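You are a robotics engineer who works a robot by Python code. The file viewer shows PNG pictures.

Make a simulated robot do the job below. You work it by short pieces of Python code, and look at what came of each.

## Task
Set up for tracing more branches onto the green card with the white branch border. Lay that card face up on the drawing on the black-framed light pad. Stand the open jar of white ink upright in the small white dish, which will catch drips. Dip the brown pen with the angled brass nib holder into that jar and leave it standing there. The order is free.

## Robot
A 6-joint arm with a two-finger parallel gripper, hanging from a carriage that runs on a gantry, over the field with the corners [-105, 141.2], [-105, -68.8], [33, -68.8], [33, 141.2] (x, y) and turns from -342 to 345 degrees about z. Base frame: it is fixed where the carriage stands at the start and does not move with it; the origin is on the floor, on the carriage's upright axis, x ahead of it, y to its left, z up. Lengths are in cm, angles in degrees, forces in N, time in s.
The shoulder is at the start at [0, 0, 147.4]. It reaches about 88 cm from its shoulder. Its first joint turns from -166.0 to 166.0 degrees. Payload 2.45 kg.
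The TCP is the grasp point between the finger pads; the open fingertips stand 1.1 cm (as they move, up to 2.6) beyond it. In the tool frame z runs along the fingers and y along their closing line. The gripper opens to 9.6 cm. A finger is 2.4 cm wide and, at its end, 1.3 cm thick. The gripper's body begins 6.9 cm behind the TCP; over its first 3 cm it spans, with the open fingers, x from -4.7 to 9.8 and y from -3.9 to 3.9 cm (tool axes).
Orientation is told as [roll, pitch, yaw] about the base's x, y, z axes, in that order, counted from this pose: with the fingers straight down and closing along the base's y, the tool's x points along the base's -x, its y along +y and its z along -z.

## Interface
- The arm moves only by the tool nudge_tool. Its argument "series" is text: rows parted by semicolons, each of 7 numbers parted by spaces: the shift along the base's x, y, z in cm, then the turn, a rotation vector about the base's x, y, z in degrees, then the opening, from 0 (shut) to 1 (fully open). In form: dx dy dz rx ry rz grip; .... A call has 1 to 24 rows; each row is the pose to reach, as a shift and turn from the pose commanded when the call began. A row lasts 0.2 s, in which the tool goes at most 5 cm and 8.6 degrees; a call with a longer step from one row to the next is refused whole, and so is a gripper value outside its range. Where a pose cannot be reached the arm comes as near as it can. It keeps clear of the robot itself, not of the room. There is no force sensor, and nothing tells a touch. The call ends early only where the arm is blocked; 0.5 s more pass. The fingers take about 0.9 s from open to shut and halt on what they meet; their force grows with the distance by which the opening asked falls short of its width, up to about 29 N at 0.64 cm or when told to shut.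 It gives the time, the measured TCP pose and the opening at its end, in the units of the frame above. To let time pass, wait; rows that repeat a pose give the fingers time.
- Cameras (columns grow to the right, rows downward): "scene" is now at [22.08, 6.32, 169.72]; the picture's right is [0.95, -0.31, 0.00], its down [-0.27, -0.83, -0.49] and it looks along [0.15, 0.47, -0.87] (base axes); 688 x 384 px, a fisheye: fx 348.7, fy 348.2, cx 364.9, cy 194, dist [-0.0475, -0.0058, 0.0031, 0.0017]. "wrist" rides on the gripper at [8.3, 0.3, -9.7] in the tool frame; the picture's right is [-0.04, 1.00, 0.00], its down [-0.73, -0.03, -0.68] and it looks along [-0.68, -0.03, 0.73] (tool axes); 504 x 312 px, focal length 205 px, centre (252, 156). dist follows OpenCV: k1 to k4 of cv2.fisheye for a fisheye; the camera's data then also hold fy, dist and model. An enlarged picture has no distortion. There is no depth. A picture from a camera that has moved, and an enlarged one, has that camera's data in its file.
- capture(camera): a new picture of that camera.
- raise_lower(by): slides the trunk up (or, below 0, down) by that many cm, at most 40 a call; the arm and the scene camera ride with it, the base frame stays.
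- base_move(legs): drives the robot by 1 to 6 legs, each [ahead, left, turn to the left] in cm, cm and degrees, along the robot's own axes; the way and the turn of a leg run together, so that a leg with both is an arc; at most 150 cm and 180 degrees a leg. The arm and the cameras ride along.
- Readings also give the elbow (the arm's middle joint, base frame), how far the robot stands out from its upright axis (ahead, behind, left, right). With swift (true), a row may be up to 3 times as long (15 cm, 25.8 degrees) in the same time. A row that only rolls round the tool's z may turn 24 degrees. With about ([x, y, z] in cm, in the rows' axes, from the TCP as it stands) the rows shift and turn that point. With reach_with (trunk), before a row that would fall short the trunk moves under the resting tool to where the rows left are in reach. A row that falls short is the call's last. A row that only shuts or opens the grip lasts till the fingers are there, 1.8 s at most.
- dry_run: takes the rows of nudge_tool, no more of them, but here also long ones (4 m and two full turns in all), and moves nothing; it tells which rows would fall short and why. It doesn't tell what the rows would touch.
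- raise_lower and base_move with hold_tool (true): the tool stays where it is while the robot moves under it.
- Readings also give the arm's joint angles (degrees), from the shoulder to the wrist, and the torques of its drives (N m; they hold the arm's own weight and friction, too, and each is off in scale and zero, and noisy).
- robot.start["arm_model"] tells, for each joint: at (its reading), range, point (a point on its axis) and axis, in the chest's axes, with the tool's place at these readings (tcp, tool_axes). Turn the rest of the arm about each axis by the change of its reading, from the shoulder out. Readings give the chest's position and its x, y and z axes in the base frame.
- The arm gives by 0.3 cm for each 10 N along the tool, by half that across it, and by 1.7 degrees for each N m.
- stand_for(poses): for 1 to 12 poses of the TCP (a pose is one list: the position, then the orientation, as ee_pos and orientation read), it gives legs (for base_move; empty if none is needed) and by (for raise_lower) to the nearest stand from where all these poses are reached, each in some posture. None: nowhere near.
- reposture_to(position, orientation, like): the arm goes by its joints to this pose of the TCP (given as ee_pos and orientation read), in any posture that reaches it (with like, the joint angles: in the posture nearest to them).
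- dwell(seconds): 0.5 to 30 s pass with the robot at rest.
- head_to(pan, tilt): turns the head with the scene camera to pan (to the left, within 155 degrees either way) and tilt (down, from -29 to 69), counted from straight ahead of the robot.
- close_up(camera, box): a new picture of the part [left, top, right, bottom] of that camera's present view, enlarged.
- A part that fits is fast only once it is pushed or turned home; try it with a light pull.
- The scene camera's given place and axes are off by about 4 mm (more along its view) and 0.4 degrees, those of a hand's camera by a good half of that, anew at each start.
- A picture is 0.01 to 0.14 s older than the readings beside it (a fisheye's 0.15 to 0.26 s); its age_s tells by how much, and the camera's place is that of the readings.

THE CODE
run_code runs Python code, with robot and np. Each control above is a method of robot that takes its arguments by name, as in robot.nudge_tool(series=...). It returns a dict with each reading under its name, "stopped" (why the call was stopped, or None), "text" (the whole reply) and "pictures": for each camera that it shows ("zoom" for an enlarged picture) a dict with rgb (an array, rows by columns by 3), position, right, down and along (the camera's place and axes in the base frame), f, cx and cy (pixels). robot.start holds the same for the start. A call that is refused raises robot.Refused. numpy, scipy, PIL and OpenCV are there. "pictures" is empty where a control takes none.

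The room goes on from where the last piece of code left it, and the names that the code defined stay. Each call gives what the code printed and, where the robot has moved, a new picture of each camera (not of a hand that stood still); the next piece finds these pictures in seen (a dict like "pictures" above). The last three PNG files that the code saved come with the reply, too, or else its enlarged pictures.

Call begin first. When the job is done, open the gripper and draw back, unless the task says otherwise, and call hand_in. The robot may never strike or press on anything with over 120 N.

Request:
begin()

```text
The code runs in /workdir/runs/start0.
t: 0.0
ee_pos: [34.11, 23.16, 100.76]
orientation: [0.0, 0.0, 0.1]
grip_width: 9.61
joint angles: [-34.1, 13.8, 0.0, 100.2, 0.0, -113.9, 34.1]
joint torques: [-0.29, 12.76, 0.16, 6.4, 0.0, -0.14, -0.11]
elbow: [9.99, 7.03, 114.08]
trunk travel left (down, up): [-42.8, 17.4]
robot x, y, heading: [0.06, 0.17, 0.0]
stands out: [39.4, 9.6, 30.1, 9.6]
chest position: [0.05, 0.04, 147.41]
chest axes: [[1.0, 0.0, 0.0], [0.0, 1.0, 0.0], [0.0, 0.0, 1.0]]
head pan, tilt: [71.8, 60.6]
at 0 s; pictures: scene, wrist
```

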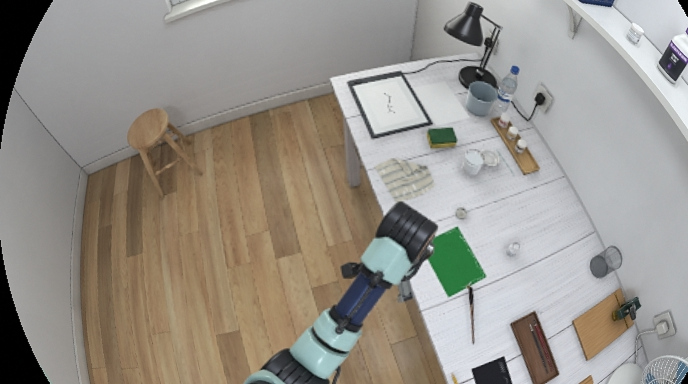

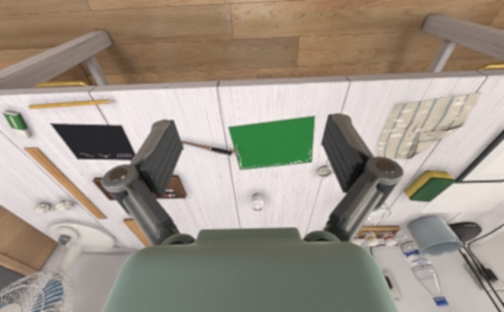

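```python
import json
print(robot.start.keys())
print(robot.start["arm_model"])
for k,v in robot.start["pictures"].items():
    print(k,{a:b for a,b in v.items() if a!='rgb'})
r=robot.close_up(camera="scene",box=[330,50,560,220])
r=robot.close_up(camera="scene",box=[410,190,560,350])
r=robot.close_up(camera="scene",box=[440,270,688,384])
print(r['text'])
```

```text
dict_keys(['stopped', 'text', 't', 'ee_pos', 'orientation', 'grip_width', 'joint angles', 'joint torques', 'elbow', 'trunk travel left (down, up)', 'robot x, y, heading', 'stands out', 'chest position', 'chest axes', 'head pan, tilt', 'pictures', 'arm_model'])
{'at': [-34.12, 13.77, 0.0, 100.17, 0.0, -113.94, 34.13], 'range': [[-164.0, 164.0], [-66.0, 124.0], [0.0, 0.0], [2.0, 147.0], [-164.0, 164.0], [-115.0, 55.0], [-172.0, 172.0]], 'point': [[0.0, 0.0, 10.09], [0.0, 0.0, 0.0], [2.09, 1.42, -10.31], [9.91, 6.71, -33.51], [18.49, 12.53, -32.9], [34.13, 23.13, -24.51], [34.13, 23.13, -31.51]], 'axis': [[0.0, 0.0, -1.0], [0.561, -0.8278, 0.0], [0.0, 0.0, 0.0], [0.561, -0.8278, 0.0], [0.7566, 0.5127, 0.4058], [0.5609, -0.8279, 0.0], [0.0, 0.0, -1.0]], 'slides': [False, False, False, False, False, False, False], 'tcp': [34.13, 23.13, -46.67], 'tool_axes': [[-1.0, 0.0001, 0.0], [0.0001, 1.0, 0.0], [0.0, 0.0, -1.0]]}
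scene {'position': array([ 22.08,   6.32, 169.72]), 'right': array([ 0.9499, -0.3126,  0.    ]), 'down': array([-0.2724, -0.8277, -0.4907]), 'along': array([ 0.1534,  0.4661, -0.8713]), 'f': 348.7, 'cx': 364.9, 'cy': 194.0, 'fy': 348.2, 'dist': array([-0.0475, -0.0058,  0.0031,  0.0017]), 'model': 'fisheye', 'age_s': 0.184}
wrist {'position': array([ 25.75,  23.51, 110.46]), 'right': array([ 4.050e-02,  9.992e-01, -5.000e-04]), 'down': array([ 0.7346, -0.0294,  0.6779]), 'along': array([ 0.6772, -0.0278, -0.7351]), 'f': 204.8, 'cx': 252.0, 'cy': 156.0, 'age_s': 0.046}
1.03 times; it has an f, cx and cy of its own
at 0 s; pictures: 002_zoom.png, 003_zoom.png, 004_zoom.png
```

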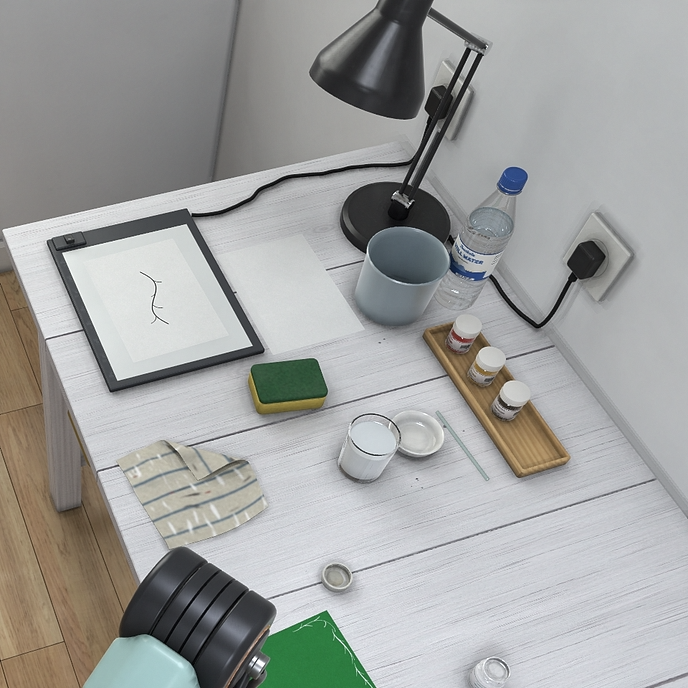

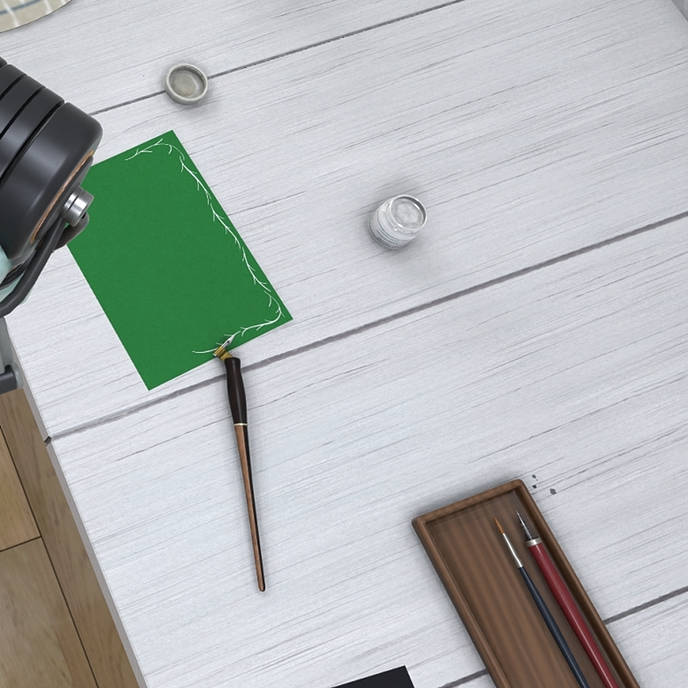

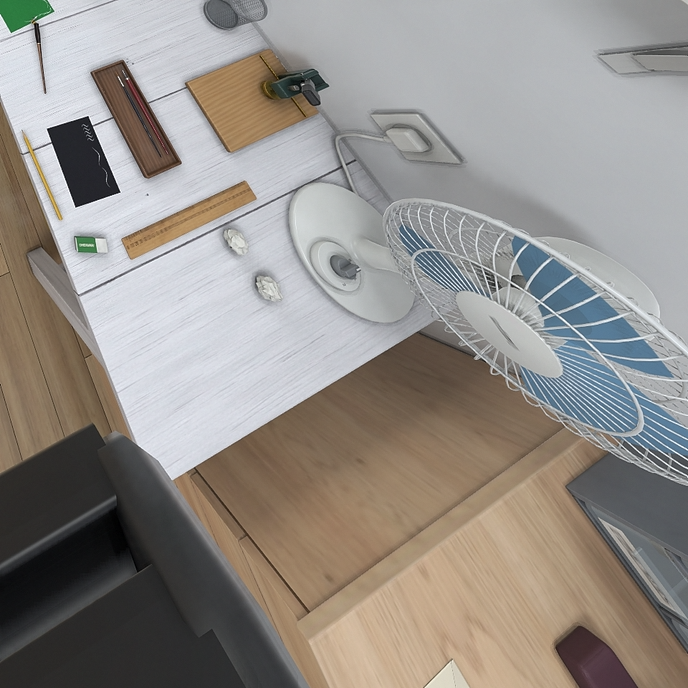

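```python
import cv2
from PIL import Image
from scipy.spatial.transform import Rotation as Rot
np.set_printoptions(precision=2,suppress=True)
def ray(c,u,v):
    if c.get('model')=='fisheye':
        K=np.array([[c['f'],0,c['cx']],[0,c['fy'],c['cy']],[0,0,1.]])
        p=cv2.fisheye.undistortPoints(np.array([[[u,v]]],float),K,np.array(c['dist'],float))[0,0]
        x,y=p
    else:
        x=(u-c['cx'])/c['f'];y=(v-c['cy'])/c.get('fy',c['f'])
    d=x*np.array(c['right'])+y*np.array(c['down'])+np.array(c['along'])
    return np.array(c['position'],float),d/np.linalg.norm(d)
def onz(c,u,v,z):
    o,d=ray(c,u,v);return o+d*(z-o[2])/d[2]
def proj(c,p):
    q=np.array(p,float)-c['position']
    x,y,z=q@c['right'],q@c['down'],q@c['along']
    if c.get('model')=='fisheye':
        K=np.array([[c['f'],0,c['cx']],[0,c['fy'],c['cy']],[0,0,1.]])
        return cv2.fisheye.distortPoints(np.array([[[x/z,y/z]]]),K,np.array(c['dist'],float))[0,0]
    return np.array([c['cx']+c['f']*x/z,c['cy']+c.get('fy',c['f'])*y/z])
def tri(*obs):
    A=np.zeros((3,3));b=np.zeros(3);rs=[]
    for c,u,v in obs:
        o,d=ray(c,u,v);M=np.eye(3)-np.outer(d,d);A+=M;b+=M@o;rs.append((o,M))
    p=np.linalg.solve(A,b)
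    return p,np.array([np.linalg.norm(M@(p-o)) for o,M in rs])
def zoom(cam,box):
    r=robot.close_up(camera=cam,box=[int(round(b)) for b in box]);return r['pictures']['zoom']
def zat(cam,p,half):
    c=robot.capture(camera=cam)['pictures'][cam]
    u,v=proj(c,p);H,W=c['rgb'].shape[:2]
    u=min(max(u,half),W-half);v=min(max(v,half),H-half)
    return zoom(cam,[u-half,v-half,u+half,v+half])
def save(c,name):
    Image.fromarray(c['rgb'] if isinstance(c,dict) else c).save(name)
S0=robot.start['pictures']['scene'];W0=robot.start['pictures']['wrist']
za=zoom('scene',[420,215,510,305])
zb=zoom('wrist',[175,80,345,220])
zc=zoom('scene',[484,220,544,280])
for z in (za,zb,zc):print({a:b for a,b in z.items() if a!='rgb'},z['rgb'].shape)
```

```text
{'position': array([ 22.08,   6.32, 169.72]), 'right': array([ 0.95, -0.31,  0.  ]), 'down': array([-0.27, -0.83, -0.49]), 'along': array([ 0.15,  0.47, -0.87]), 'f': 2241.5, 'cx': -358.7, 'cy': -124.8, 'age_s': 0.184} (688, 688, 3)
{'position': array([ 25.75,  23.51, 110.46]), 'right': array([ 0.04,  1.  , -0.  ]), 'down': array([ 0.73, -0.03,  0.68]), 'along': array([ 0.68, -0.03, -0.74]), 'f': 456.4, 'cx': 234.2, 'cy': 169.4, 'age_s': 0.046} (312, 504, 3)
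{'position': array([ 22.08,   6.32, 169.72]), 'right': array([ 0.95, -0.31,  0.  ]), 'down': array([-0.27, -0.83, -0.49]), 'along': array([ 0.15,  0.47, -0.87]), 'f': 2566.5, 'cx': -872.8, 'cy': -120.5, 'age_s': 0.184} (688, 688, 3)
at 0 s; pictures: 005_zoom.png, 006_zoom.png, 007_zoom.png
```

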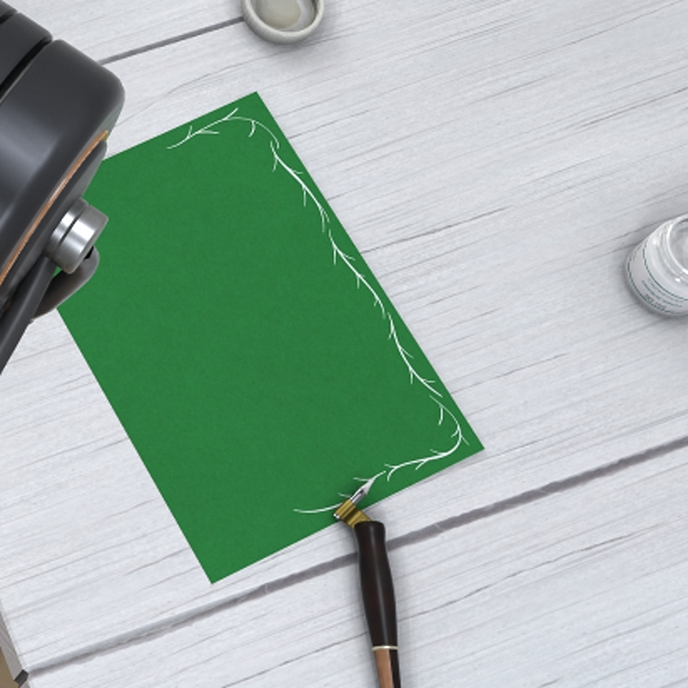

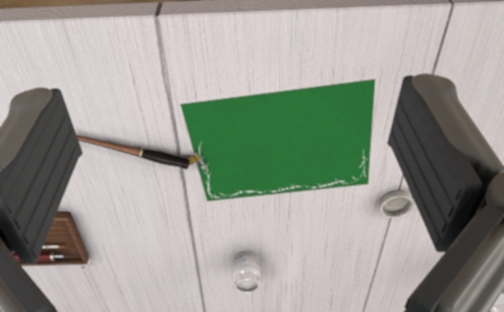

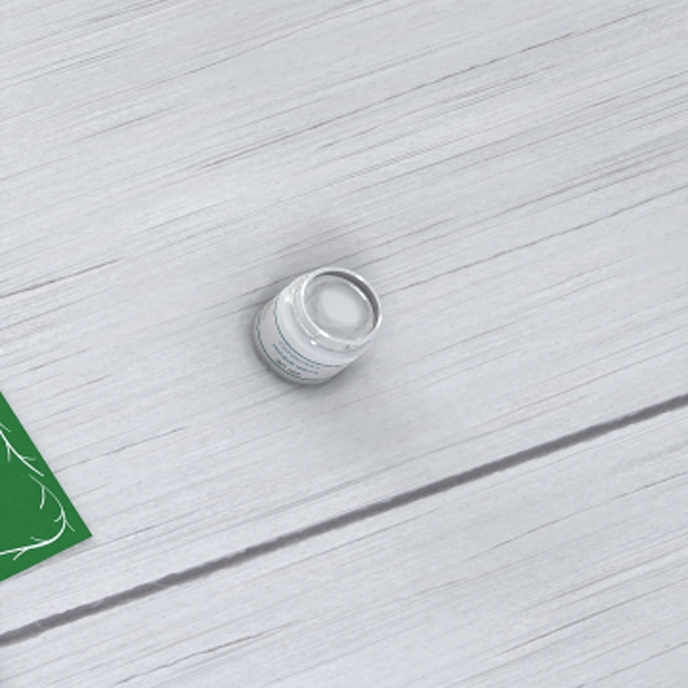

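```python
for a,b in [((257,91),(367,184)),((484,448),(207,200.5)),((212,584),(181,104))]:
    print(tri((za,*a),(zb,*b)))
print(tri((zc,341,306),(zb,247,282)))
zt=74
for n,p in dict(pad1=(348,81),pad2=(401,71),pad3=(432,124),pad4=(372,138),dish=(490,158),glass=(471,171),lid=(461,213),jar=(512,251),penend=(474,342),deskc=(331,78),e1=(378,203),e2=(421,310),sponge=(442,140),cloth=(405,178)).items():
    print(n,onz(S0,*p,zt))
```

```text
(array([62.71, 37.44, 73.52]), array([0.34, 0.34]))
(array([64.14, 19.12, 74.22]), array([0.37, 0.37]))
(array([50.59, 17.66, 74.37]), array([0.31, 0.31]))
(array([75.89, 23.45, 77.49]), array([0.37, 0.37]))
pad1 [ 48.9  109.78  74.  ]
pad2 [ 71.97 109.3   74.  ]
pad3 [71.61 77.91 74.  ]
pad4 [48.34 78.16 74.  ]
dish [85.7 57.6 74. ]
glass [76.06 54.78 74.  ]
lid [65.53 41.53 74.  ]
jar [76.05 23.84 74.  ]
penend [53.01  2.94 74.  ]
deskc [ 42.83 113.99  74.  ]
e1 [41.79 53.2  74.  ]
e2 [42.16 17.49 74.  ]
sponge [71.93 69.94 74.  ]
cloth [53.2  59.13 74.  ]
at 0 s; pictures: none, as the robot has not moved
```

```python
zd=zoom('scene',[455,130,515,190])
ze=zoom('scene',[343,58,438,153])
zf=zoom('scene',[440,278,510,348])
```

```text
at 0 s; pictures: 008_zoom.png, 009_zoom.png, 010_zoom.png
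```

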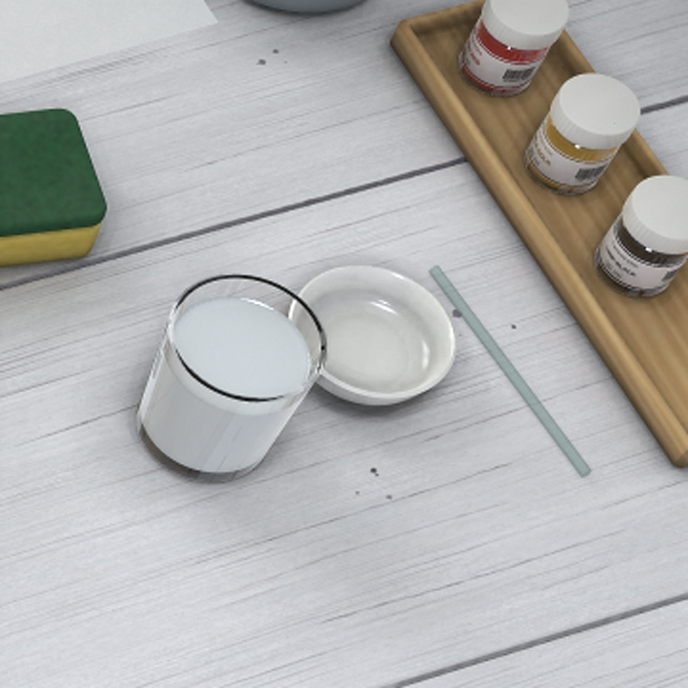

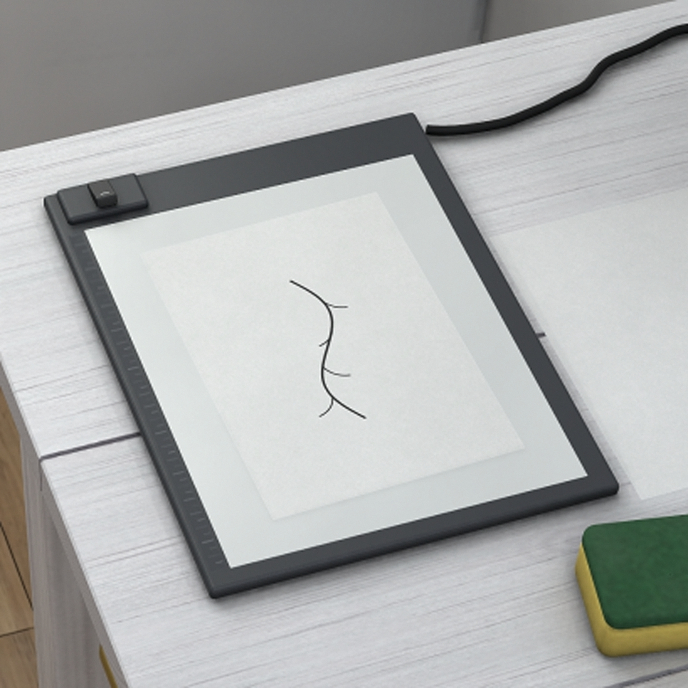

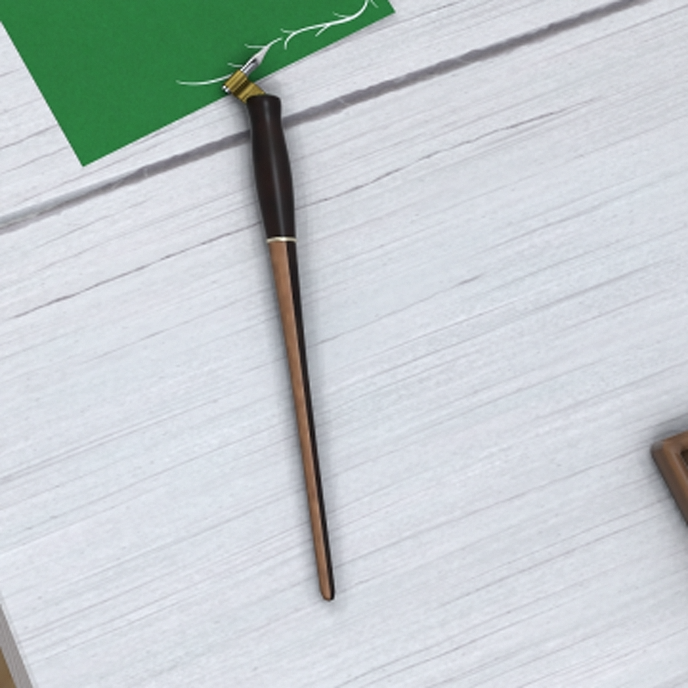

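```python
r=robot.head_to(pan=20,tilt=35);print(r['text'])
S1=robot.capture(camera='scene')['pictures']['scene'];save(S1,'s1.png')
r=robot.head_to(pan=40,tilt=69);print(r['text'])
S2=robot.capture(camera='scene')['pictures']['scene']
```

```text
t: 1.6
ee_pos: [34.11, 23.16, 100.76]
orientation: [0.0, 0.0, 0.1]
grip_width: 9.61
joint angles: [-34.1, 13.8, 0.0, 100.2, 0.0, -113.9, 34.1]
joint torques: [-0.08, 12.67, 0.12, 6.59, 0.02, -0.13, -0.07]
elbow: [9.99, 7.03, 114.08]
trunk travel left (down, up): [-42.8, 17.4]
robot x, y, heading: [0.06, 0.17, 0.0]
stands out: [39.4, 9.6, 30.1, 10.2]
chest position: [0.05, 0.04, 147.41]
chest axes: [[1.0, 0.0, 0.0], [0.0, 1.0, 0.0], [0.0, 0.0, 1.0]]
head pan, tilt: [20.1, 35.0]
t: 3.0
ee_pos: [34.11, 23.16, 100.76]
orientation: [0.0, 0.0, 0.1]
grip_width: 9.61
joint angles: [-34.1, 13.8, 0.0, 100.2, 0.0, -113.9, 34.1]
joint torques: [-0.26, 12.74, 0.3, 6.86, 0.0, -0.13, -0.07]
elbow: [9.99, 7.03, 114.08]
trunk travel left (down, up): [-42.8, 17.4]
robot x, y, heading: [0.06, 0.17, 0.0]
stands out: [39.4, 9.6, 30.1, 9.6]
chest position: [0.05, 0.04, 147.41]
chest axes: [[1.0, 0.0, 0.0], [0.0, 1.0, 0.0], [0.0, 0.0, 1.0]]
head pan, tilt: [39.9, 68.7]
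at 3 s; pictures: scene, wrist, s1.png
```

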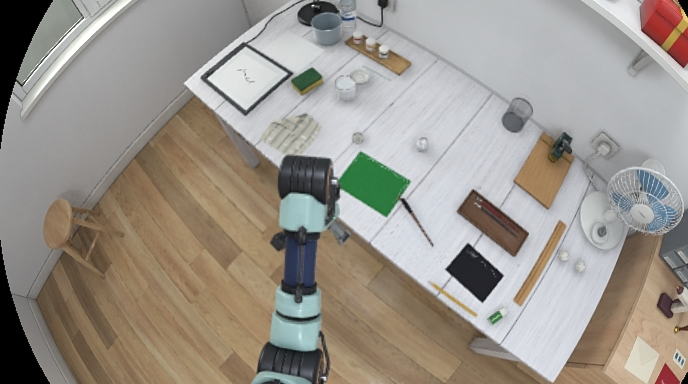

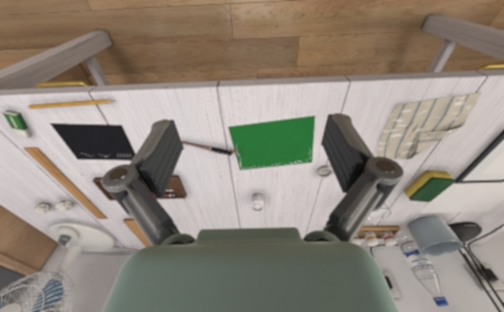

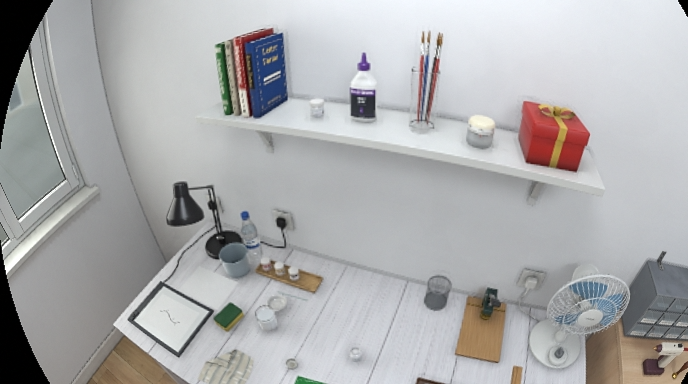

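```python
R0=np.diag([-1.,1,-1])
def Rof(o): return Rot.from_euler('xyz',o,degrees=True).as_matrix()@R0
def oof(R): return Rot.from_matrix(R@R0).as_euler('xyz',degrees=True)
def rv(v): return Rot.from_rotvec(np.array(v,float),degrees=True).as_matrix()
ST={}
def upd(r,sync=False):
    ST['r']=r;ST['p']=np.array(r['ee_pos'],float);ST['R']=Rof(r['orientation']);ST['w']=r['grip_width']
    if sync: ST['cp']=ST['p'].copy();ST['cR']=ST['R'].copy()
def show(r=None):
    r=r or ST['r']
    print('t',r['t'],'p',r['ee_pos'],'o',r['orientation'],'w',r['grip_width'],'stop',r['stopped']);print('   q',r['joint angles'],'tq',r['joint torques'],'base',r['robot x, y, heading'],'chest z',r['chest position'][2])
upd(r,True);ST['g']=1.0
def rows_for(poses):
    out=[]
    for p,R,g in poses:
        d=p-ST['cp'];w=Rot.from_matrix(R@ST['cR'].T).as_rotvec(degrees=True)
        out.append(' '.join('%.3f'%x for x in (*d,*w,g)))
    return '; '.join(out)
def send(poses,**kw):
    for i in range(0,len(poses),24):
        ch=poses[i:i+24]
        r=robot.nudge_tool(series=rows_for(ch),**kw)
        ST['g']=ch[-1][2]
        if r['stopped']:
            upd(r,True);print('STOPPED',r['text']);return False
        upd(r);ST['cp']=ch[-1][0].copy();ST['cR']=ch[-1][1].copy()
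        if np.linalg.norm(ST['p']-ST['cp'])>1.0: print('far from commanded',ST['p'],ST['cp']);print(r['text']);return False
    return True
def path(p=None,R=None,g=None,v=2.5,w=6.,smooth=True,p0=None,Ra=None,g0=None):
    p0=ST['cp'] if p0 is None else p0;Ra=ST['cR'] if Ra is None else Ra;g0=ST['g'] if g0 is None else g0
    p=p0 if p is None else np.array(p,float);R=Ra if R is None else R;g=g0 if g is None else g
    wv=Rot.from_matrix(R@Ra.T).as_rotvec(degrees=True)
    n=max(np.linalg.norm(p-p0)/v,np.linalg.norm(wv)/w)
    n=int(np.ceil(n*(1.35 if smooth else 1)));n=max(n,1)
    out=[]
    for i in range(1,n+1):
        s=i/n
        if smooth:
            a=0.25;vm=1/(1-a)
            s= vm*s*s/(2*a) if s<a else (1-vm*(1-s)**2/(2*a) if s>1-a else vm*(s-a/2))
        out.append((p0+s*(p-p0),rv(wv*s)@Ra,g0+(g-g0)*s))
    return out
def move(p=None,R=None,g=None,v=2.5,w=6.,quiet=False,**kw):
    ok=send(path(p,R,g,v,w),**kw)
    if not quiet: show()
    return ok
def grip(g,n=1):
    g0=ST['g']
    ok=send([(ST['cp'],ST['cR'],g0+(g-g0)*(i+1)/n) for i in range(n)]+[(ST['cp'],ST['cR'],g)]*2);show();return ok
def dry(poses):
    r=robot.dry_run(series=rows_for([(np.array(p,float),R,ST['g']) for p,R in poses]));print(r['text'])
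def cap(cam): return robot.capture(camera=cam)['pictures'][cam]
def base(legs,**kw):
    r=robot.base_move(legs=legs,**kw);upd(r,True);show()
def trunk(by,**kw):
    r=robot.raise_lower(by=by,**kw);upd(r,True);show()
def head(pan,tilt):
    r=robot.head_to(pan=pan,tilt=tilt);upd(r)
Rh=rv([0,0,25])@rv([0,-80,0])@R0
print(oof(Rh))
dry([([50,23,108],Rh)])
```

```text
[  0. -80.  25.]
every row is in reach
at 3 s; pictures: scene, wrist
```

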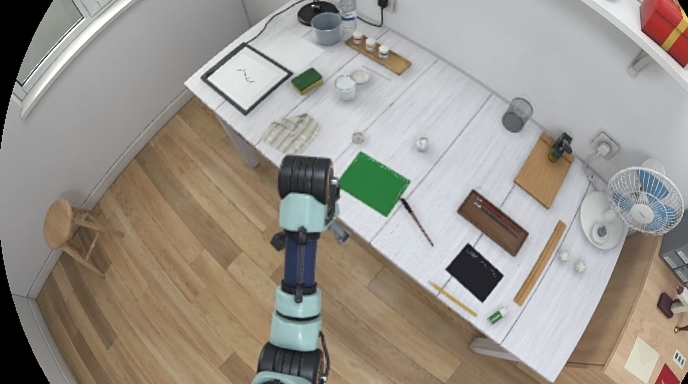

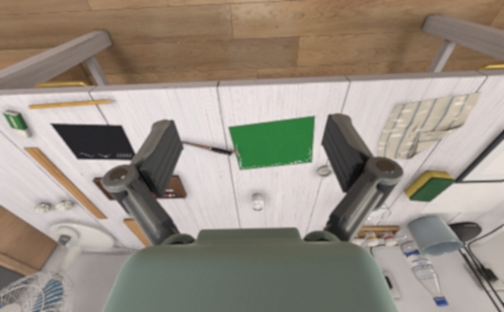

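```python
Rh=rv([0,0,30])@rv([0,-95,0])@R0
dry([([52,30,122],Rh)])
move([52,30,122],Rh,v=3.5)
def marks(c,pts,name,col=(255,0,0)):
    im=c['rgb'].copy()
    for p in pts:
        u,v=proj(c,p);cv2.circle(im,(int(round(u)),int(round(v))),2,col,-1)
    save(im,name)
def T(x,y,z): return ST['p']+ST['R']@np.array([x,y,z],float)
go=zat('scene',T(0,0,-6),70)
marks(go,[T(0,y,z) for y in (-4.8,0,4.8) for z in (-6.9,0,1.1,2.6)],'go.png')
grip(0)
gc=zat('scene',T(0,0,-6),70)
marks(gc,[T(0,y,z) for y in (-4.8,0,4.8) for z in (-6.9,0,1.1,2.6)],'gc.png')
```

```text
every row is in reach
t 7.9 p [52.04, 29.86, 122.08] o [177.8, -85.0, -147.7] w 9.61 stop None
   q [-29.9, 7.5, 0.0, 103.1, 0.6, -15.6, -0.4] tq [-0.86, 12.86, 0.21, 8.04, -0.08, 1.07, -0.09] base [0.06, 0.17, 0.0] chest z 147.41
t 9.4 p [52.04, 29.87, 122.09] o [177.6, -84.9, -147.6] w 0.02 stop None
   q [-29.9, 7.5, 0.0, 103.1, 0.6, -15.5, -0.4] tq [-0.17, 12.51, 0.33, 8.27, -0.02, 1.08, -0.05] base [0.06, 0.17, 0.0] chest z 147.41
at 9 s; pictures: scene, wrist, go.png, gc.png
```

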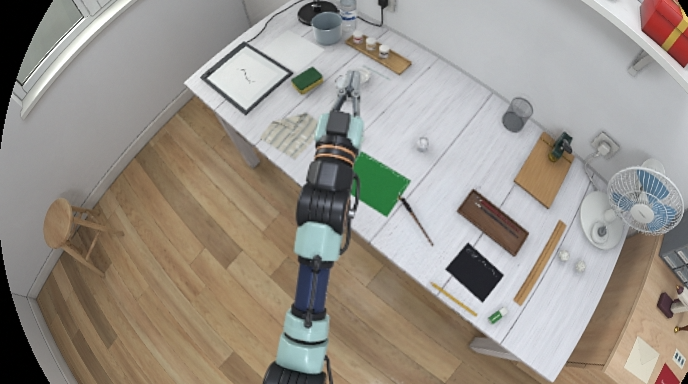

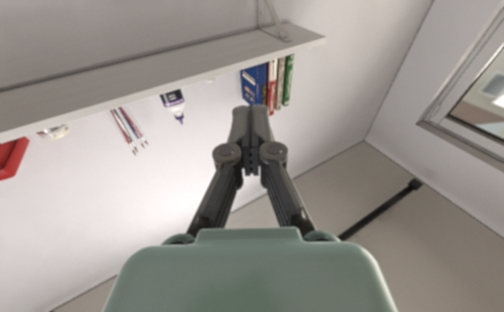

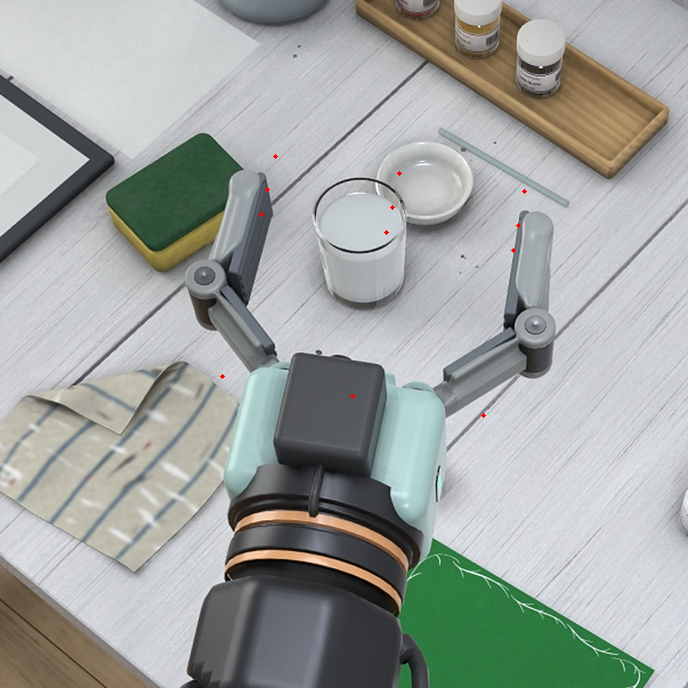

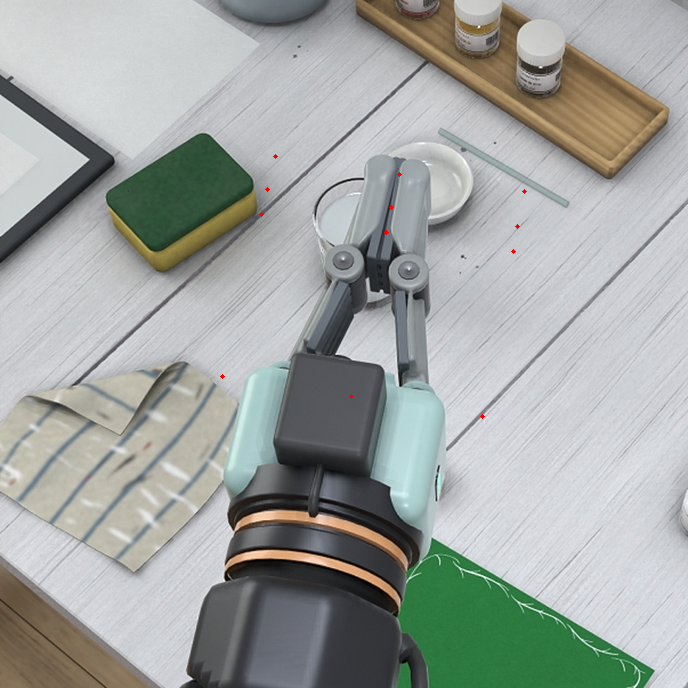

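```python
def tipz(w): return 2.6-(5.44-np.sqrt(5.44**2-(w/2-1.05)**2))
def Rd(yaw=0,pitch=0): return rv([0,0,yaw])@rv([0,pitch,0])@R0
move([42,-8,112],Rd(0,-10),g=1,v=3.5)
base([[28,40,0]])
trunk(-15)
head(10,69)
print(ST['p'])
```

```text
far from commanded [ 43.6   -2.38 113.46] [ 42.  -8. 112.]
t: 13.2
ee_pos: [43.6, -2.38, 113.46]
orientation: [3.4, -22.8, 2.5]
grip_width: 8.66
joint angles: [6.5, 13.8, 0.0, 123.5, 7.7, -115.0, -5.1]
joint torques: [-0.95, 12.4, 0.19, 5.69, 0.01, 0.27, -0.05]
elbow: [11.91, -1.27, 113.98]
out of reach, approached as far as the arm can: row 17 (row 17: joint 5 at its end (1 is at the shoulder); short by 2.2 cm and 5.0 degrees)
joints allow a turn about the tool's z of: [170.0, -160.0]
trunk travel left (down, up): [-42.8, 17.4]
robot x, y, heading: [0.06, 0.17, 0.0]
stands out: [45.7, 9.4, 13.0, 9.4]
chest position: [0.05, 0.04, 147.41]
chest axes: [[1.0, 0.0, 0.0001], [0.0, 1.0, 0.0], [-0.0001, 0.0, 1.0]]
head pan, tilt: [40.0, 68.7]
t 13.2 p [43.6, -2.38, 113.46] o [3.4, -22.8, 2.5] w 8.66 stop None
   q [6.5, 13.8, 0.0, 123.5, 7.7, -115.0, -5.1] tq [-0.95, 12.4, 0.19, 5.69, 0.01, 0.27, -0.05] base [0.06, 0.17, 0.0] chest z 147.41
t 16.1 p [71.85, 38.29, 113.44] o [3.4, -22.9, 2.8] w 8.66 stop None
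   q [6.4, 13.8, 0.0, 123.6, 7.5, -115.0, -5.1] tq [0.05, 11.93, 0.26, 6.06, 0.14, 0.37, -0.09] base [28.38, 40.14, 0.1] chest z 147.45
t 18.5 p [71.95, 38.18, 98.51] o [3.4, -22.9, 2.8] w 8.66 stop None
   q [6.4, 13.8, 0.0, 123.6, 7.6, -115.0, -5.1] tq [-0.03, 11.47, 0.4, 5.73, 0.05, 0.38, -0.1] base [28.4, 40.18, 0.1] chest z 132.52
[71.94 38.17 98.47]
at 20 s; pictures: scene, wrist
```

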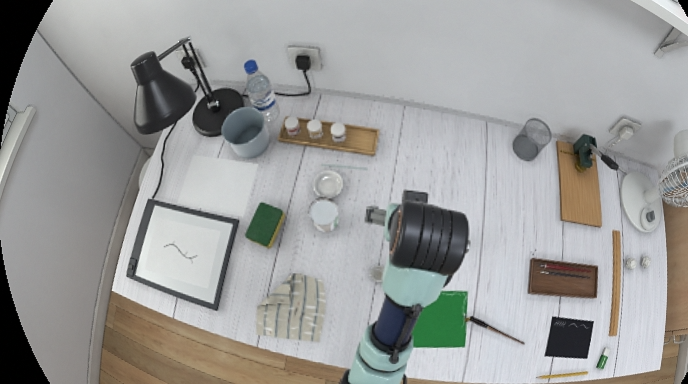

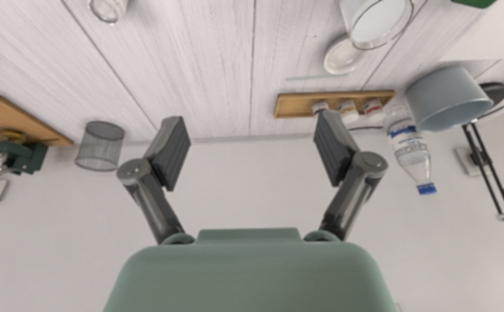

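```python
def reach(p,R):
    t=robot.dry_run(series=rows_for([(np.array(p,float),R,ST['g'])]))['text']
    return ('every row is in reach' in t),t
def move(p=None,R=None,g=None,v=2.5,w=6.,quiet=False,check=True,**kw):
    ps=path(p,R,g,v,w)
    if check:
        idx=sorted(set(list(np.linspace(0,len(ps)-1,min(len(ps),12)).round().astype(int))))
        t=robot.dry_run(series=rows_for([ps[i] for i in idx]))['text']
        if 'every row is in reach' not in t: print(t);raise RuntimeError('not in reach')
    ok=send(ps,**kw)
    if not quiet: show()
    if not ok: raise RuntimeError('move failed')
    return ok
S3=cap('scene')
zd2=zoom('scene',[290,160,365,235])
ze2=zoom('scene',[120,190,245,315])
zg=zoom('wrist',[310,0,430,80])
```

```text
at 20 s; pictures: 032_zoom.png, 033_zoom.png, 034_zoom.png
```

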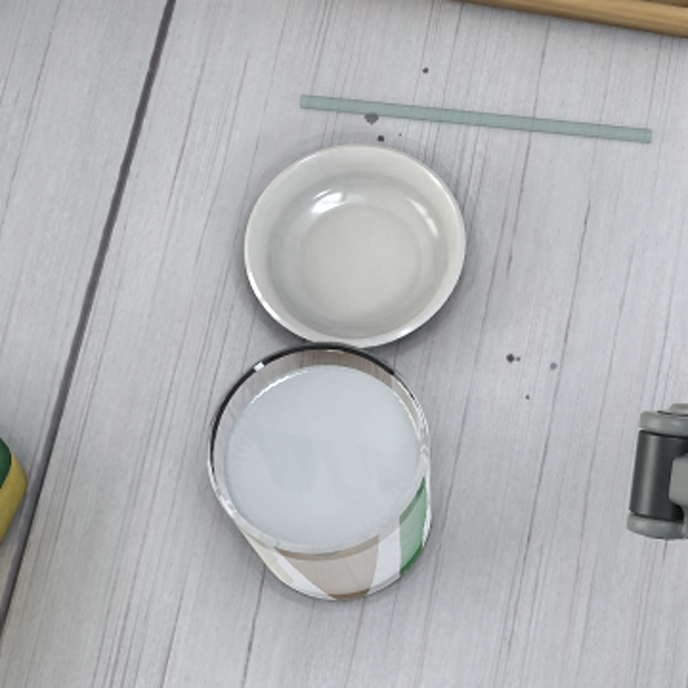

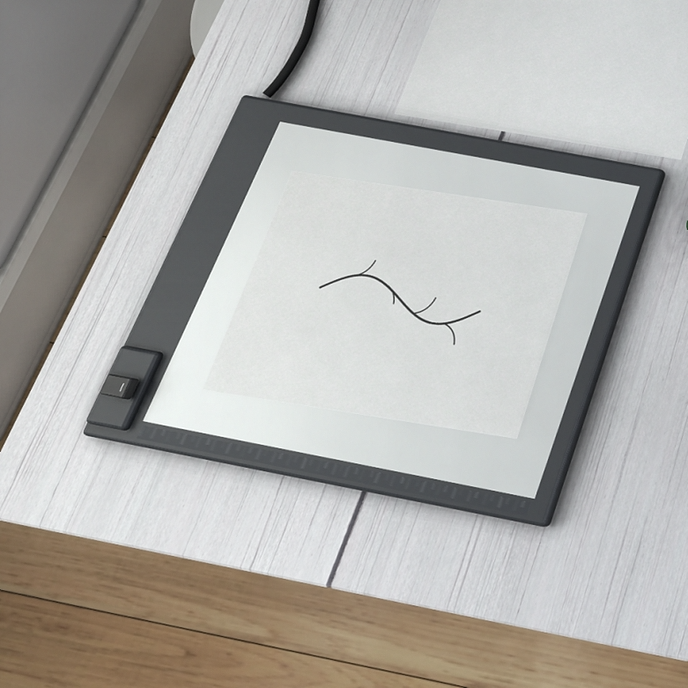

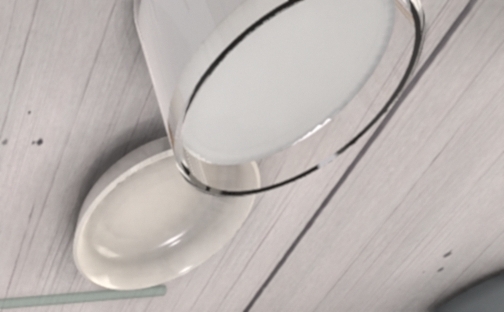

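```python
print('spot',tri((zd,374,471),(zd2,511,358)),tri((zd,374,471),(zd2,511,358),(zg,40,142)))
print('rod ends',tri((zd,434,268),(zd2,301,101)),tri((zd,587,474),(zd2,651,136)))
print('dish rim c',tri((zd,372,329),(zd2,355,245)))
print('glass rim c',tri((zd,247,338),(zd2,319,450)))
for a,b in [((85,230),(144,421)),((413,154),(280,122)),((587,476),(639,186)),((231,567),(535,498)),((290,281),(320,288)),((365,418),(480,311)),((274,519),(517,438)),((524,448),(587,213))]:
    print(tri((ze,*a),(ze2,*b)))
from scipy.optimize import least_squares
def circ(obs,x0):
    def res(x):
        return np.array([np.linalg.norm(onz(c,u,v,x[2])[:2]-x[:2])-x[3] for c,pts in obs for u,v in pts])
    s=least_squares(res,x0);return s.x,np.abs(s.fun).max()
print('dish',circ([(zd,[(455,338),(360,266),(385,392),(425,378),(310,281),(430,292)]),(zd2,[(245,245),(465,243),(355,144),(375,345),(280,319),(440,306),(278,171),(432,171)])],[85,57,76,3.7]))
print('glass',circ([(zd,[(168,330),(327,346),(240,275),(255,400)]),(zd2,[(209,445),(430,455),(320,343),(320,557)])],[76,55,82,3.3]))
```

```text
spot (array([81.73, 50.42, 75.13]), array([0.27, 0.27])) (array([81.95, 50.52, 74.46]), array([0.32, 0.3 , 0.22]))
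rod ends (array([89.4 , 59.12, 75.62]), array([0.27, 0.27])) (array([90.25, 47.24, 75.5 ]), array([0.26, 0.26]))
dish rim c (array([83.73, 55.85, 77.64]), array([0.31, 0.31]))
glass rim c (array([75.42, 54.61, 82.22]), array([0.23, 0.23]))
(array([ 49.66, 104.06,  75.42]), array([0.32, 0.32]))
(array([ 70.18, 104.02,  75.48]), array([0.29, 0.29]))
(array([70.08, 77.7 , 75.51]), array([0.28, 0.28]))
(array([49.59, 77.67, 75.6 ]), array([0.31, 0.31]))
(array([59.66, 96.44, 75.47]), array([0.31, 0.31]))
(array([60.07, 85.35, 75.49]), array([0.29, 0.29]))
(array([52.83, 80.01, 75.65]), array([0.29, 0.29]))
(array([67.64, 80.64, 75.43]), array([0.31, 0.31]))
dish (array([83.74, 55.79, 77.93,  3.44]), np.float64(0.4290152464570198))
glass (array([75.43, 54.62, 82.3 ,  3.26]), np.float64(0.25513396256136733))
at 20 s; pictures: none, as the robot has not moved
```

```python
move([66,24,92],Rd(0,0),g=1)
Wa=cap('wrist');save(cv2.resize(Wa['rgb'],None,fx=2,fy=2,interpolation=cv2.INTER_CUBIC),'wa.png')
ja=zat('wrist',[76,23.6,76],30)
move([70,23.6,84],Rd(0,0),g=1)
Wb=cap('wrist')
jb=zat('wrist',[76,23.6,76],45)
save(ja,'ja.png');save(jb,'jb.png')
```

```text
would fall short: row 2, 3, 4, 5, 6, 7, 8, 9, 10 (row 2: joint 5 at its end (1 is at the shoulder); short by 0.7 cm and 1.0 degrees; the last pose is in reach with the trunk moved by 10.0 cm; with reach_with the robot looks for a place from which the rows are in reach)
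Traceback (most recent call last):
  File "code11", line 2, in <module>
    move([66,24,92],Rd(0,0),g=1)
    ~~~~^^^^^^^^^^^^^^^^^^^^^^^^
  File "code9", line 10, in move
    if 'every row is in reach' not in t: print(t);raise RuntimeError('not in reach')
                                                  ^^^^^^^^^^^^^^^^^^^^^^^^^^^^^^^^^^
RuntimeError: not in reach
at 20 s; pictures: scene, wrist
```

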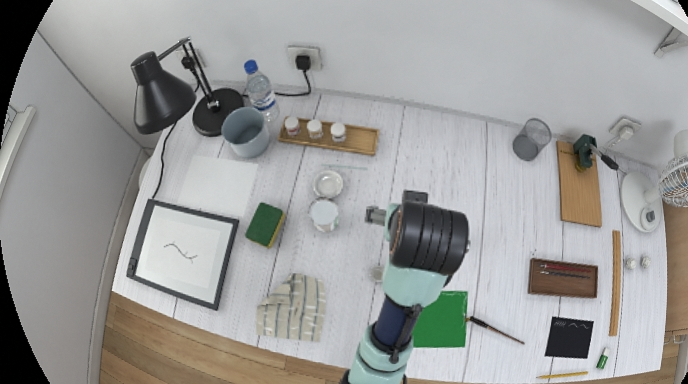

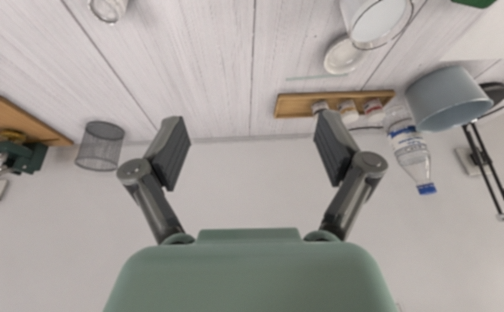

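```python
AM=robot.start['arm_model'];ACT=[0,1,3,4,5,6]
LO=np.array([AM['range'][i][0] for i in ACT]);HI=np.array([AM['range'][i][1] for i in ACT])
def fk(q6,pts=False):
    R=np.eye(3);t=np.zeros(3);P=[]
    for i,qi in zip(ACT,q6):
        a=np.array(AM['axis'][i]);a=a/np.linalg.norm(a);p=np.array(AM['point'][i])
        P.append(R@p+t)
        Ri=rv(a*(qi-AM['at'][i]));ti=p-Ri@p
        t=R@ti+t;R=R@Ri
    o=(R@np.array(AM['tcp'])+t,R@np.array(AM['tool_axes']).T)
    return o+(P,) if pts else o
def q6(): return np.array(ST['r']['joint angles'])[ACT]
def stand(): 
    r=ST['r'];return (r['chest position'][0],r['chest position'][1],r['chest position'][2],r['robot x, y, heading'][2])
def ik(p,R,st=None,q0=None):
    st=st or stand();q0=q6() if q0 is None else q0
    C=rv([0,0,st[3]]);pc=C.T@(np.array(p,float)-np.array(st[:3]));Rc=C.T@R
    def res(q):
        a,B=fk(q);return np.r_[a-pc,Rot.from_matrix(B@Rc.T).as_rotvec()*20]
    s=least_squares(res,np.clip(q0,LO+.01,HI-.01),bounds=(LO,HI))
    P=fk(s.x,True)[2]
    return s.x.round(1),round(float(np.linalg.norm(s.fun)),2),'elbow',(C@P[2]+st[:3]).round(1),'wrist',(C@P[4]+st[:3]).round(1)
print(fk(q6())[0]+np.array(stand()[:3]),ST['p'])
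for st in [(28.4,40.2,132.5,0),(28.4,40.2,140,0),(33,40.2,140,0)]:
    print(st)
    for p in [(66,24,92),(70,23.6,84),(76,23.6,78),(76,23.6,90),(84,56,90),(84,56,79)]:
        print('  ',p,ik(p,Rd(),st))
```

```text
[71.86 38.26 98.46] [71.94 38.17 98.47]
(28.4, 40.2, 132.5, 0)
   (66, 24, 92) (array([  23.3,   12.2,  110.5,   -0. , -115. ,  -23.3]), 3.37, 'elbow', array([38.6, 35.8, 98.7]), 'wrist', array([ 63.9,  24.9, 112. ]))
   (70, 23.6, 84) (array([  21.8,   18.7,   89.6,    0. , -108.2,  -21.8]), 0.0, 'elbow', array([ 42.1,  34.7, 100.1]), 'wrist', array([ 70. ,  23.6, 106.2]))
   (76, 23.6, 78) (array([ 19.2,  28.2,  63.3,   0. , -91.5, -19.2]), 0.0, 'elbow', array([ 47.2,  33.6, 103. ]), 'wrist', array([ 76. ,  23.6, 100.2]))
   (76, 23.6, 90) (array([  19.2,   30.2,   82.5,    0. , -112.8,  -19.2]), 0.0, 'elbow', array([ 48.2,  33.3, 103.8]), 'wrist', array([ 76. ,  23.6, 112.2]))
   (84, 56, 90) (array([ -15.9,   44.2,   57.3,    0. , -101.5,   15.9]), 0.0, 'elbow', array([ 54.7,  47.7, 109.7]), 'wrist', array([ 84. ,  56. , 112.2]))
   (84, 56, 79) (array([-15.9,  49.5,  26.1,   0. , -75.6,  15.9]), 0.0, 'elbow', array([ 56.6,  48.2, 112.3]), 'wrist', array([ 84. ,  56. , 101.2]))
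(28.4, 40.2, 140, 0)
   (66, 24, 92) (array([  23.3,   12.7,   99. ,    0. , -111.8,  -23.3]), 0.0, 'elbow', array([ 38.8,  35.7, 106.3]), 'wrist', array([ 66. ,  24. , 114.2]))
   (70, 23.6, 84) (array([ 21.8,  17.6,  76.9,   0. , -94.6, -21.8]), 0.0, 'elbow', array([ 41.6,  34.9, 107.4]), 'wrist', array([ 70. ,  23.6, 106.2]))
   (76, 23.6, 78) (array([ 19.2,  32.9,  40.6,   0. , -73.6, -19.2]), 0.0, 'elbow', array([ 49.4,  32.9, 112.3]), 'wrist', array([ 76. ,  23.6, 100.2]))
   (76, 23.6, 90) (array([  19.2,   28. ,   72. ,    0. , -100. ,  -19.2]), 0.0, 'elbow', array([ 47.1,  33.7, 110.5]), 'wrist', array([ 76. ,  23.6, 112.2]))
   (84, 56, 90) (array([-15.9,  45.2,  41.3,   0. , -86.5,  15.9]), 0.0, 'elbow', array([ 55. ,  47.8, 117.6]), 'wrist', array([ 84. ,  56. , 112.2]))
   (84, 56, 79) (array([-15.9,  49.3,  12.7,   0. , -57.2,  15.9]), 2.57, 'elbow', array([ 56.5,  48.2, 119.7]), 'wrist', array([ 80.7,  55.1, 102.2]))
(33, 40.2, 140, 0)
   (66, 24, 92) (array([  26.2,    6.3,  107.6,    0. , -113.8,  -26.1]), 0.0, 'elbow', array([ 39.7,  36.9, 105.2]), 'wrist', array([ 66. ,  24. , 114.2]))
   (70, 23.6, 84) (array([ 24.2,  10.3,  87.1,   0. , -97.5, -24.2]), 0.0, 'elbow', array([ 42.1,  36.1, 105.8]), 'wrist', array([ 70. ,  23.6, 106.2]))
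   (76, 23.6, 78) (array([ 21.1,  22. ,  58.9,   0. , -80.9, -21.1]), 0.0, 'elbow', array([ 48.5,  34.2, 108.6]), 'wrist', array([ 76. ,  23.6, 100.2]))
   (76, 23.6, 90) (array([  21.1,   20.4,   84.1,    0. , -104.5,  -21.1]), 0.0, 'elbow', array([ 47.7,  34.5, 108.1]), 'wrist', array([ 76. ,  23.6, 112.2]))
   (84, 56, 90) (array([-17.2,  33.9,  62. ,   0. , -95.9,  17.2]), 0.0, 'elbow', array([ 54.8,  46.9, 112.7]), 'wrist', array([ 84. ,  56. , 112.2]))
   (84, 56, 79) (array([-17.2,  44.2,  21. ,   0. , -65.3,  17.2]), 0.0, 'elbow', array([ 59.1,  48.3, 117.2]), 'wrist', array([ 84. ,  56. , 101.2]))
at 20 s; pictures: none, as the robot has not moved
```

```python
trunk(7)
move([72,30,96],Rd(0,-12),g=1)
move([66,24,90],Rd(0,0),g=1)
Wa=cap('wrist');save(cv2.resize(Wa['rgb'],None,fx=2,fy=2,interpolation=cv2.INTER_CUBIC),'wa.png')
ja=zat('wrist',[76,23.6,76],30)
move([70,23.6,84],Rd(0,0),g=1)
Wb=cap('wrist')
jb=zat('wrist',[76,23.6,76],45)
save(ja,'ja.png');save(jb,'jb.png')
```

```text
t 21.3 p [71.81, 38.23, 105.4] o [3.4, -22.9, 2.8] w 8.66 stop None
   q [6.4, 13.8, 0.0, 123.6, 7.6, -115.1, -5.1] tq [-0.13, 12.45, 0.08, 5.89, 0.14, 0.26, 0.01] base [28.4, 40.18, 0.1] chest z 139.38
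t 23.1 p [72.19, 29.98, 96.13] o [-0.1, -11.8, 0.0] w 9.56 stop None
   q [14.9, 14.4, 0.0, 105.0, 3.1, -107.9, -13.4] tq [-0.83, 12.51, 0.32, 6.92, -0.07, 0.07, 0.0] base [28.4, 40.18, 0.1] chest z 139.38
t 24.8 p [66.12, 24.04, 90.08] o [0.1, 0.0, 0.0] w 9.56 stop None
   q [23.7, 12.6, 0.0, 96.6, 0.1, -109.2, -23.5] tq [-0.74, 12.93, 0.37, 6.4, -0.09, -0.2, -0.03] base [28.4, 40.18, 0.1] chest z 139.38
t 26.0 p [70.09, 23.73, 84.15] o [0.1, 0.1, 0.0] w 9.56 stop None
   q [21.9, 18.1, 0.0, 77.4, 0.0, -95.7, -21.8] tq [-0.65, 13.91, 0.35, 7.2, 0.03, -0.06, -0.03] base [28.4, 40.18, 0.1] chest z 139.38
at 26 s; pictures: scene, wrist, wa.png, ja.png, jb.png
```

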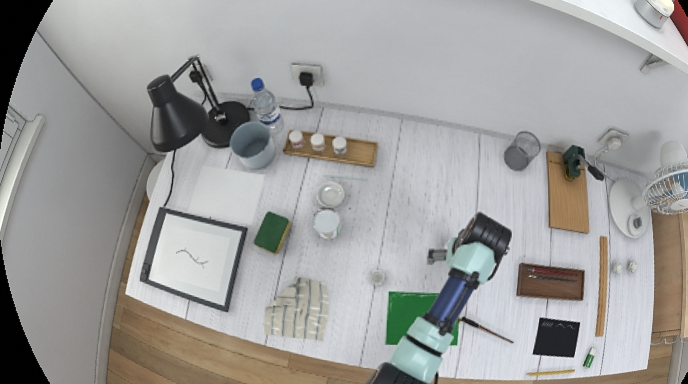

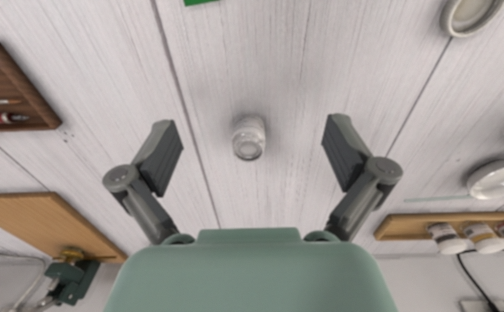

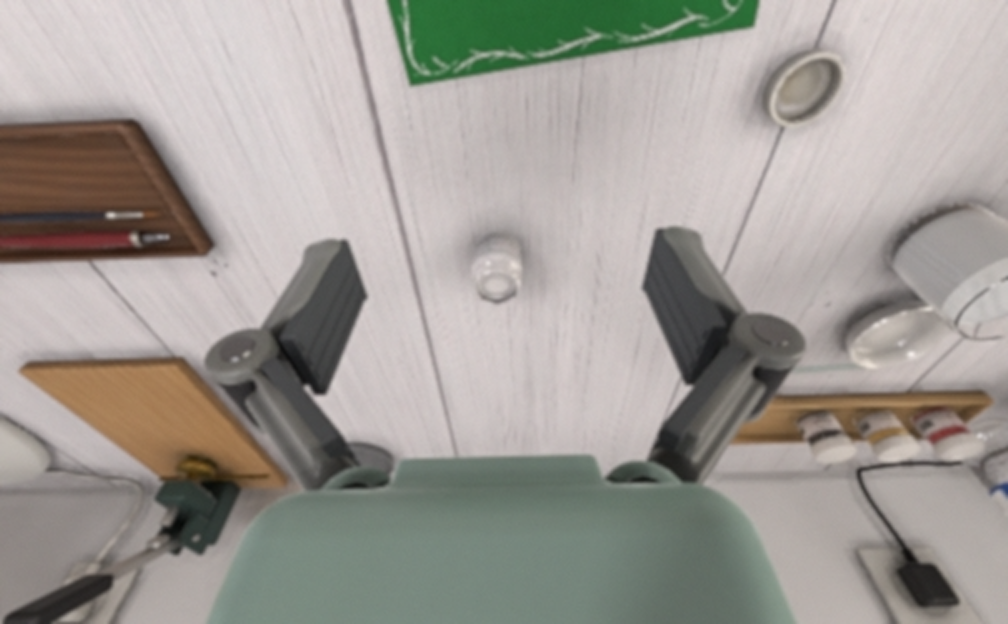

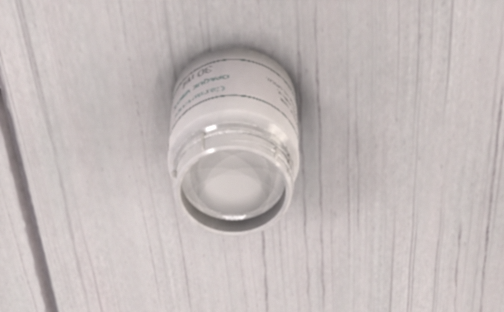

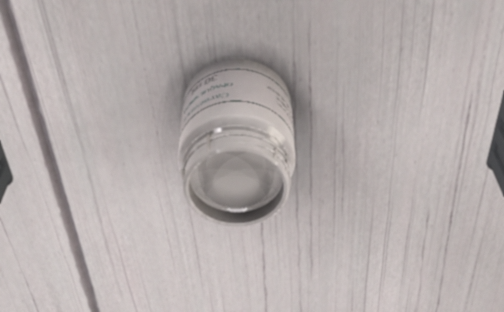

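```python
print(tri((zb,207,200.5),(Wa,412/2-.25,85/2-.25)))
print(tri((zb,367,184),(Wa,754/2-.25,26/2-.25)))
print('rim',tri((ja,232.5,186),(jb,236.5,183)), tri((ja,232.5,186),(jb,236.5,183),(zc,341,306)))
def ortho(c,z,box,s=20):
    xs=np.arange(box[0],box[1],1/s);ys=np.arange(box[2],box[3],1/s)
    X,Y=np.meshgrid(xs[::-1],ys[::-1],indexing='ij')
    q=np.stack([X,Y,np.full_like(X,z)],-1)-c['position']
    x,y,w=q@c['right'],q@c['down'],q@c['along']
    a,b=x/w,y/w
    if c.get('model')=='fisheye':
        rr=np.hypot(a,b);th=np.arctan(rr);k=c['dist'];td=th*(1+k[0]*th**2+k[1]*th**4+k[2]*th**6+k[3]*th**8);a=a*td/rr;b=b*td/rr
    u=c['cx']+c['f']*a;v=c['cy']+c.get('fy',c['f'])*b
    return cv2.remap(c['rgb'],u.astype('f4'),v.astype('f4'),cv2.INTER_CUBIC)
def hp(im):
    g=cv2.cvtColor(im,cv2.COLOR_RGB2GRAY).astype('f4');return cv2.GaussianBlur(g,(0,0),1.5)-cv2.GaussianBlur(g,(0,0),10)
for z in np.arange(73.4,76,0.2):
    out=[]
    for box in ([64.5,71,10,42],):
        A=hp(ortho(Wa,z,box));B=hp(ortho(Wb,z,box));C=hp(ortho(W0,z,box))
        out+= [np.corrcoef(A.ravel(),B.ravel())[0,1],np.corrcoef(A.ravel(),C.ravel())[0,1]]
    print(round(z,1),np.array(out))
print(circ([(ja,[(173,186),(292,184),(232,233),(232,137),(190,221),(275,219)]),(jb,[(184,183),(289,181),(237,224),(237,141),(200,213),(275,211)])],[76,23.6,78,1.5]))
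```

```text
(array([63.74, 18.89, 74.34]), array([0.06, 0.06]))
(array([61.66, 36.82, 74.57]), array([0.12, 0.12]))
rim (array([75.07, 23.2 , 78.42]), array([0.02, 0.02])) (array([75.01, 23.33, 78.7 ]), array([0.19, 0.17, 0.36]))
73.4 [0.58 0.44]
73.6 [0.64 0.49]
73.8 [0.71 0.54]
74.0 [0.77 0.57]
74.2 [0.82 0.6 ]
74.4 [0.85 0.61]
74.6 [0.87 0.59]
74.8 [0.86 0.54]
75.0 [0.83 0.47]
75.2 [0.77 0.41]
75.4 [0.71 0.36]
75.6 [0.64 0.34]
75.8 [0.56 0.31]
(array([75.17, 23.19, 78.36,  1.56]), np.float64(0.08515371139863026))
at 26 s; pictures: none, as the robot has not moved
```

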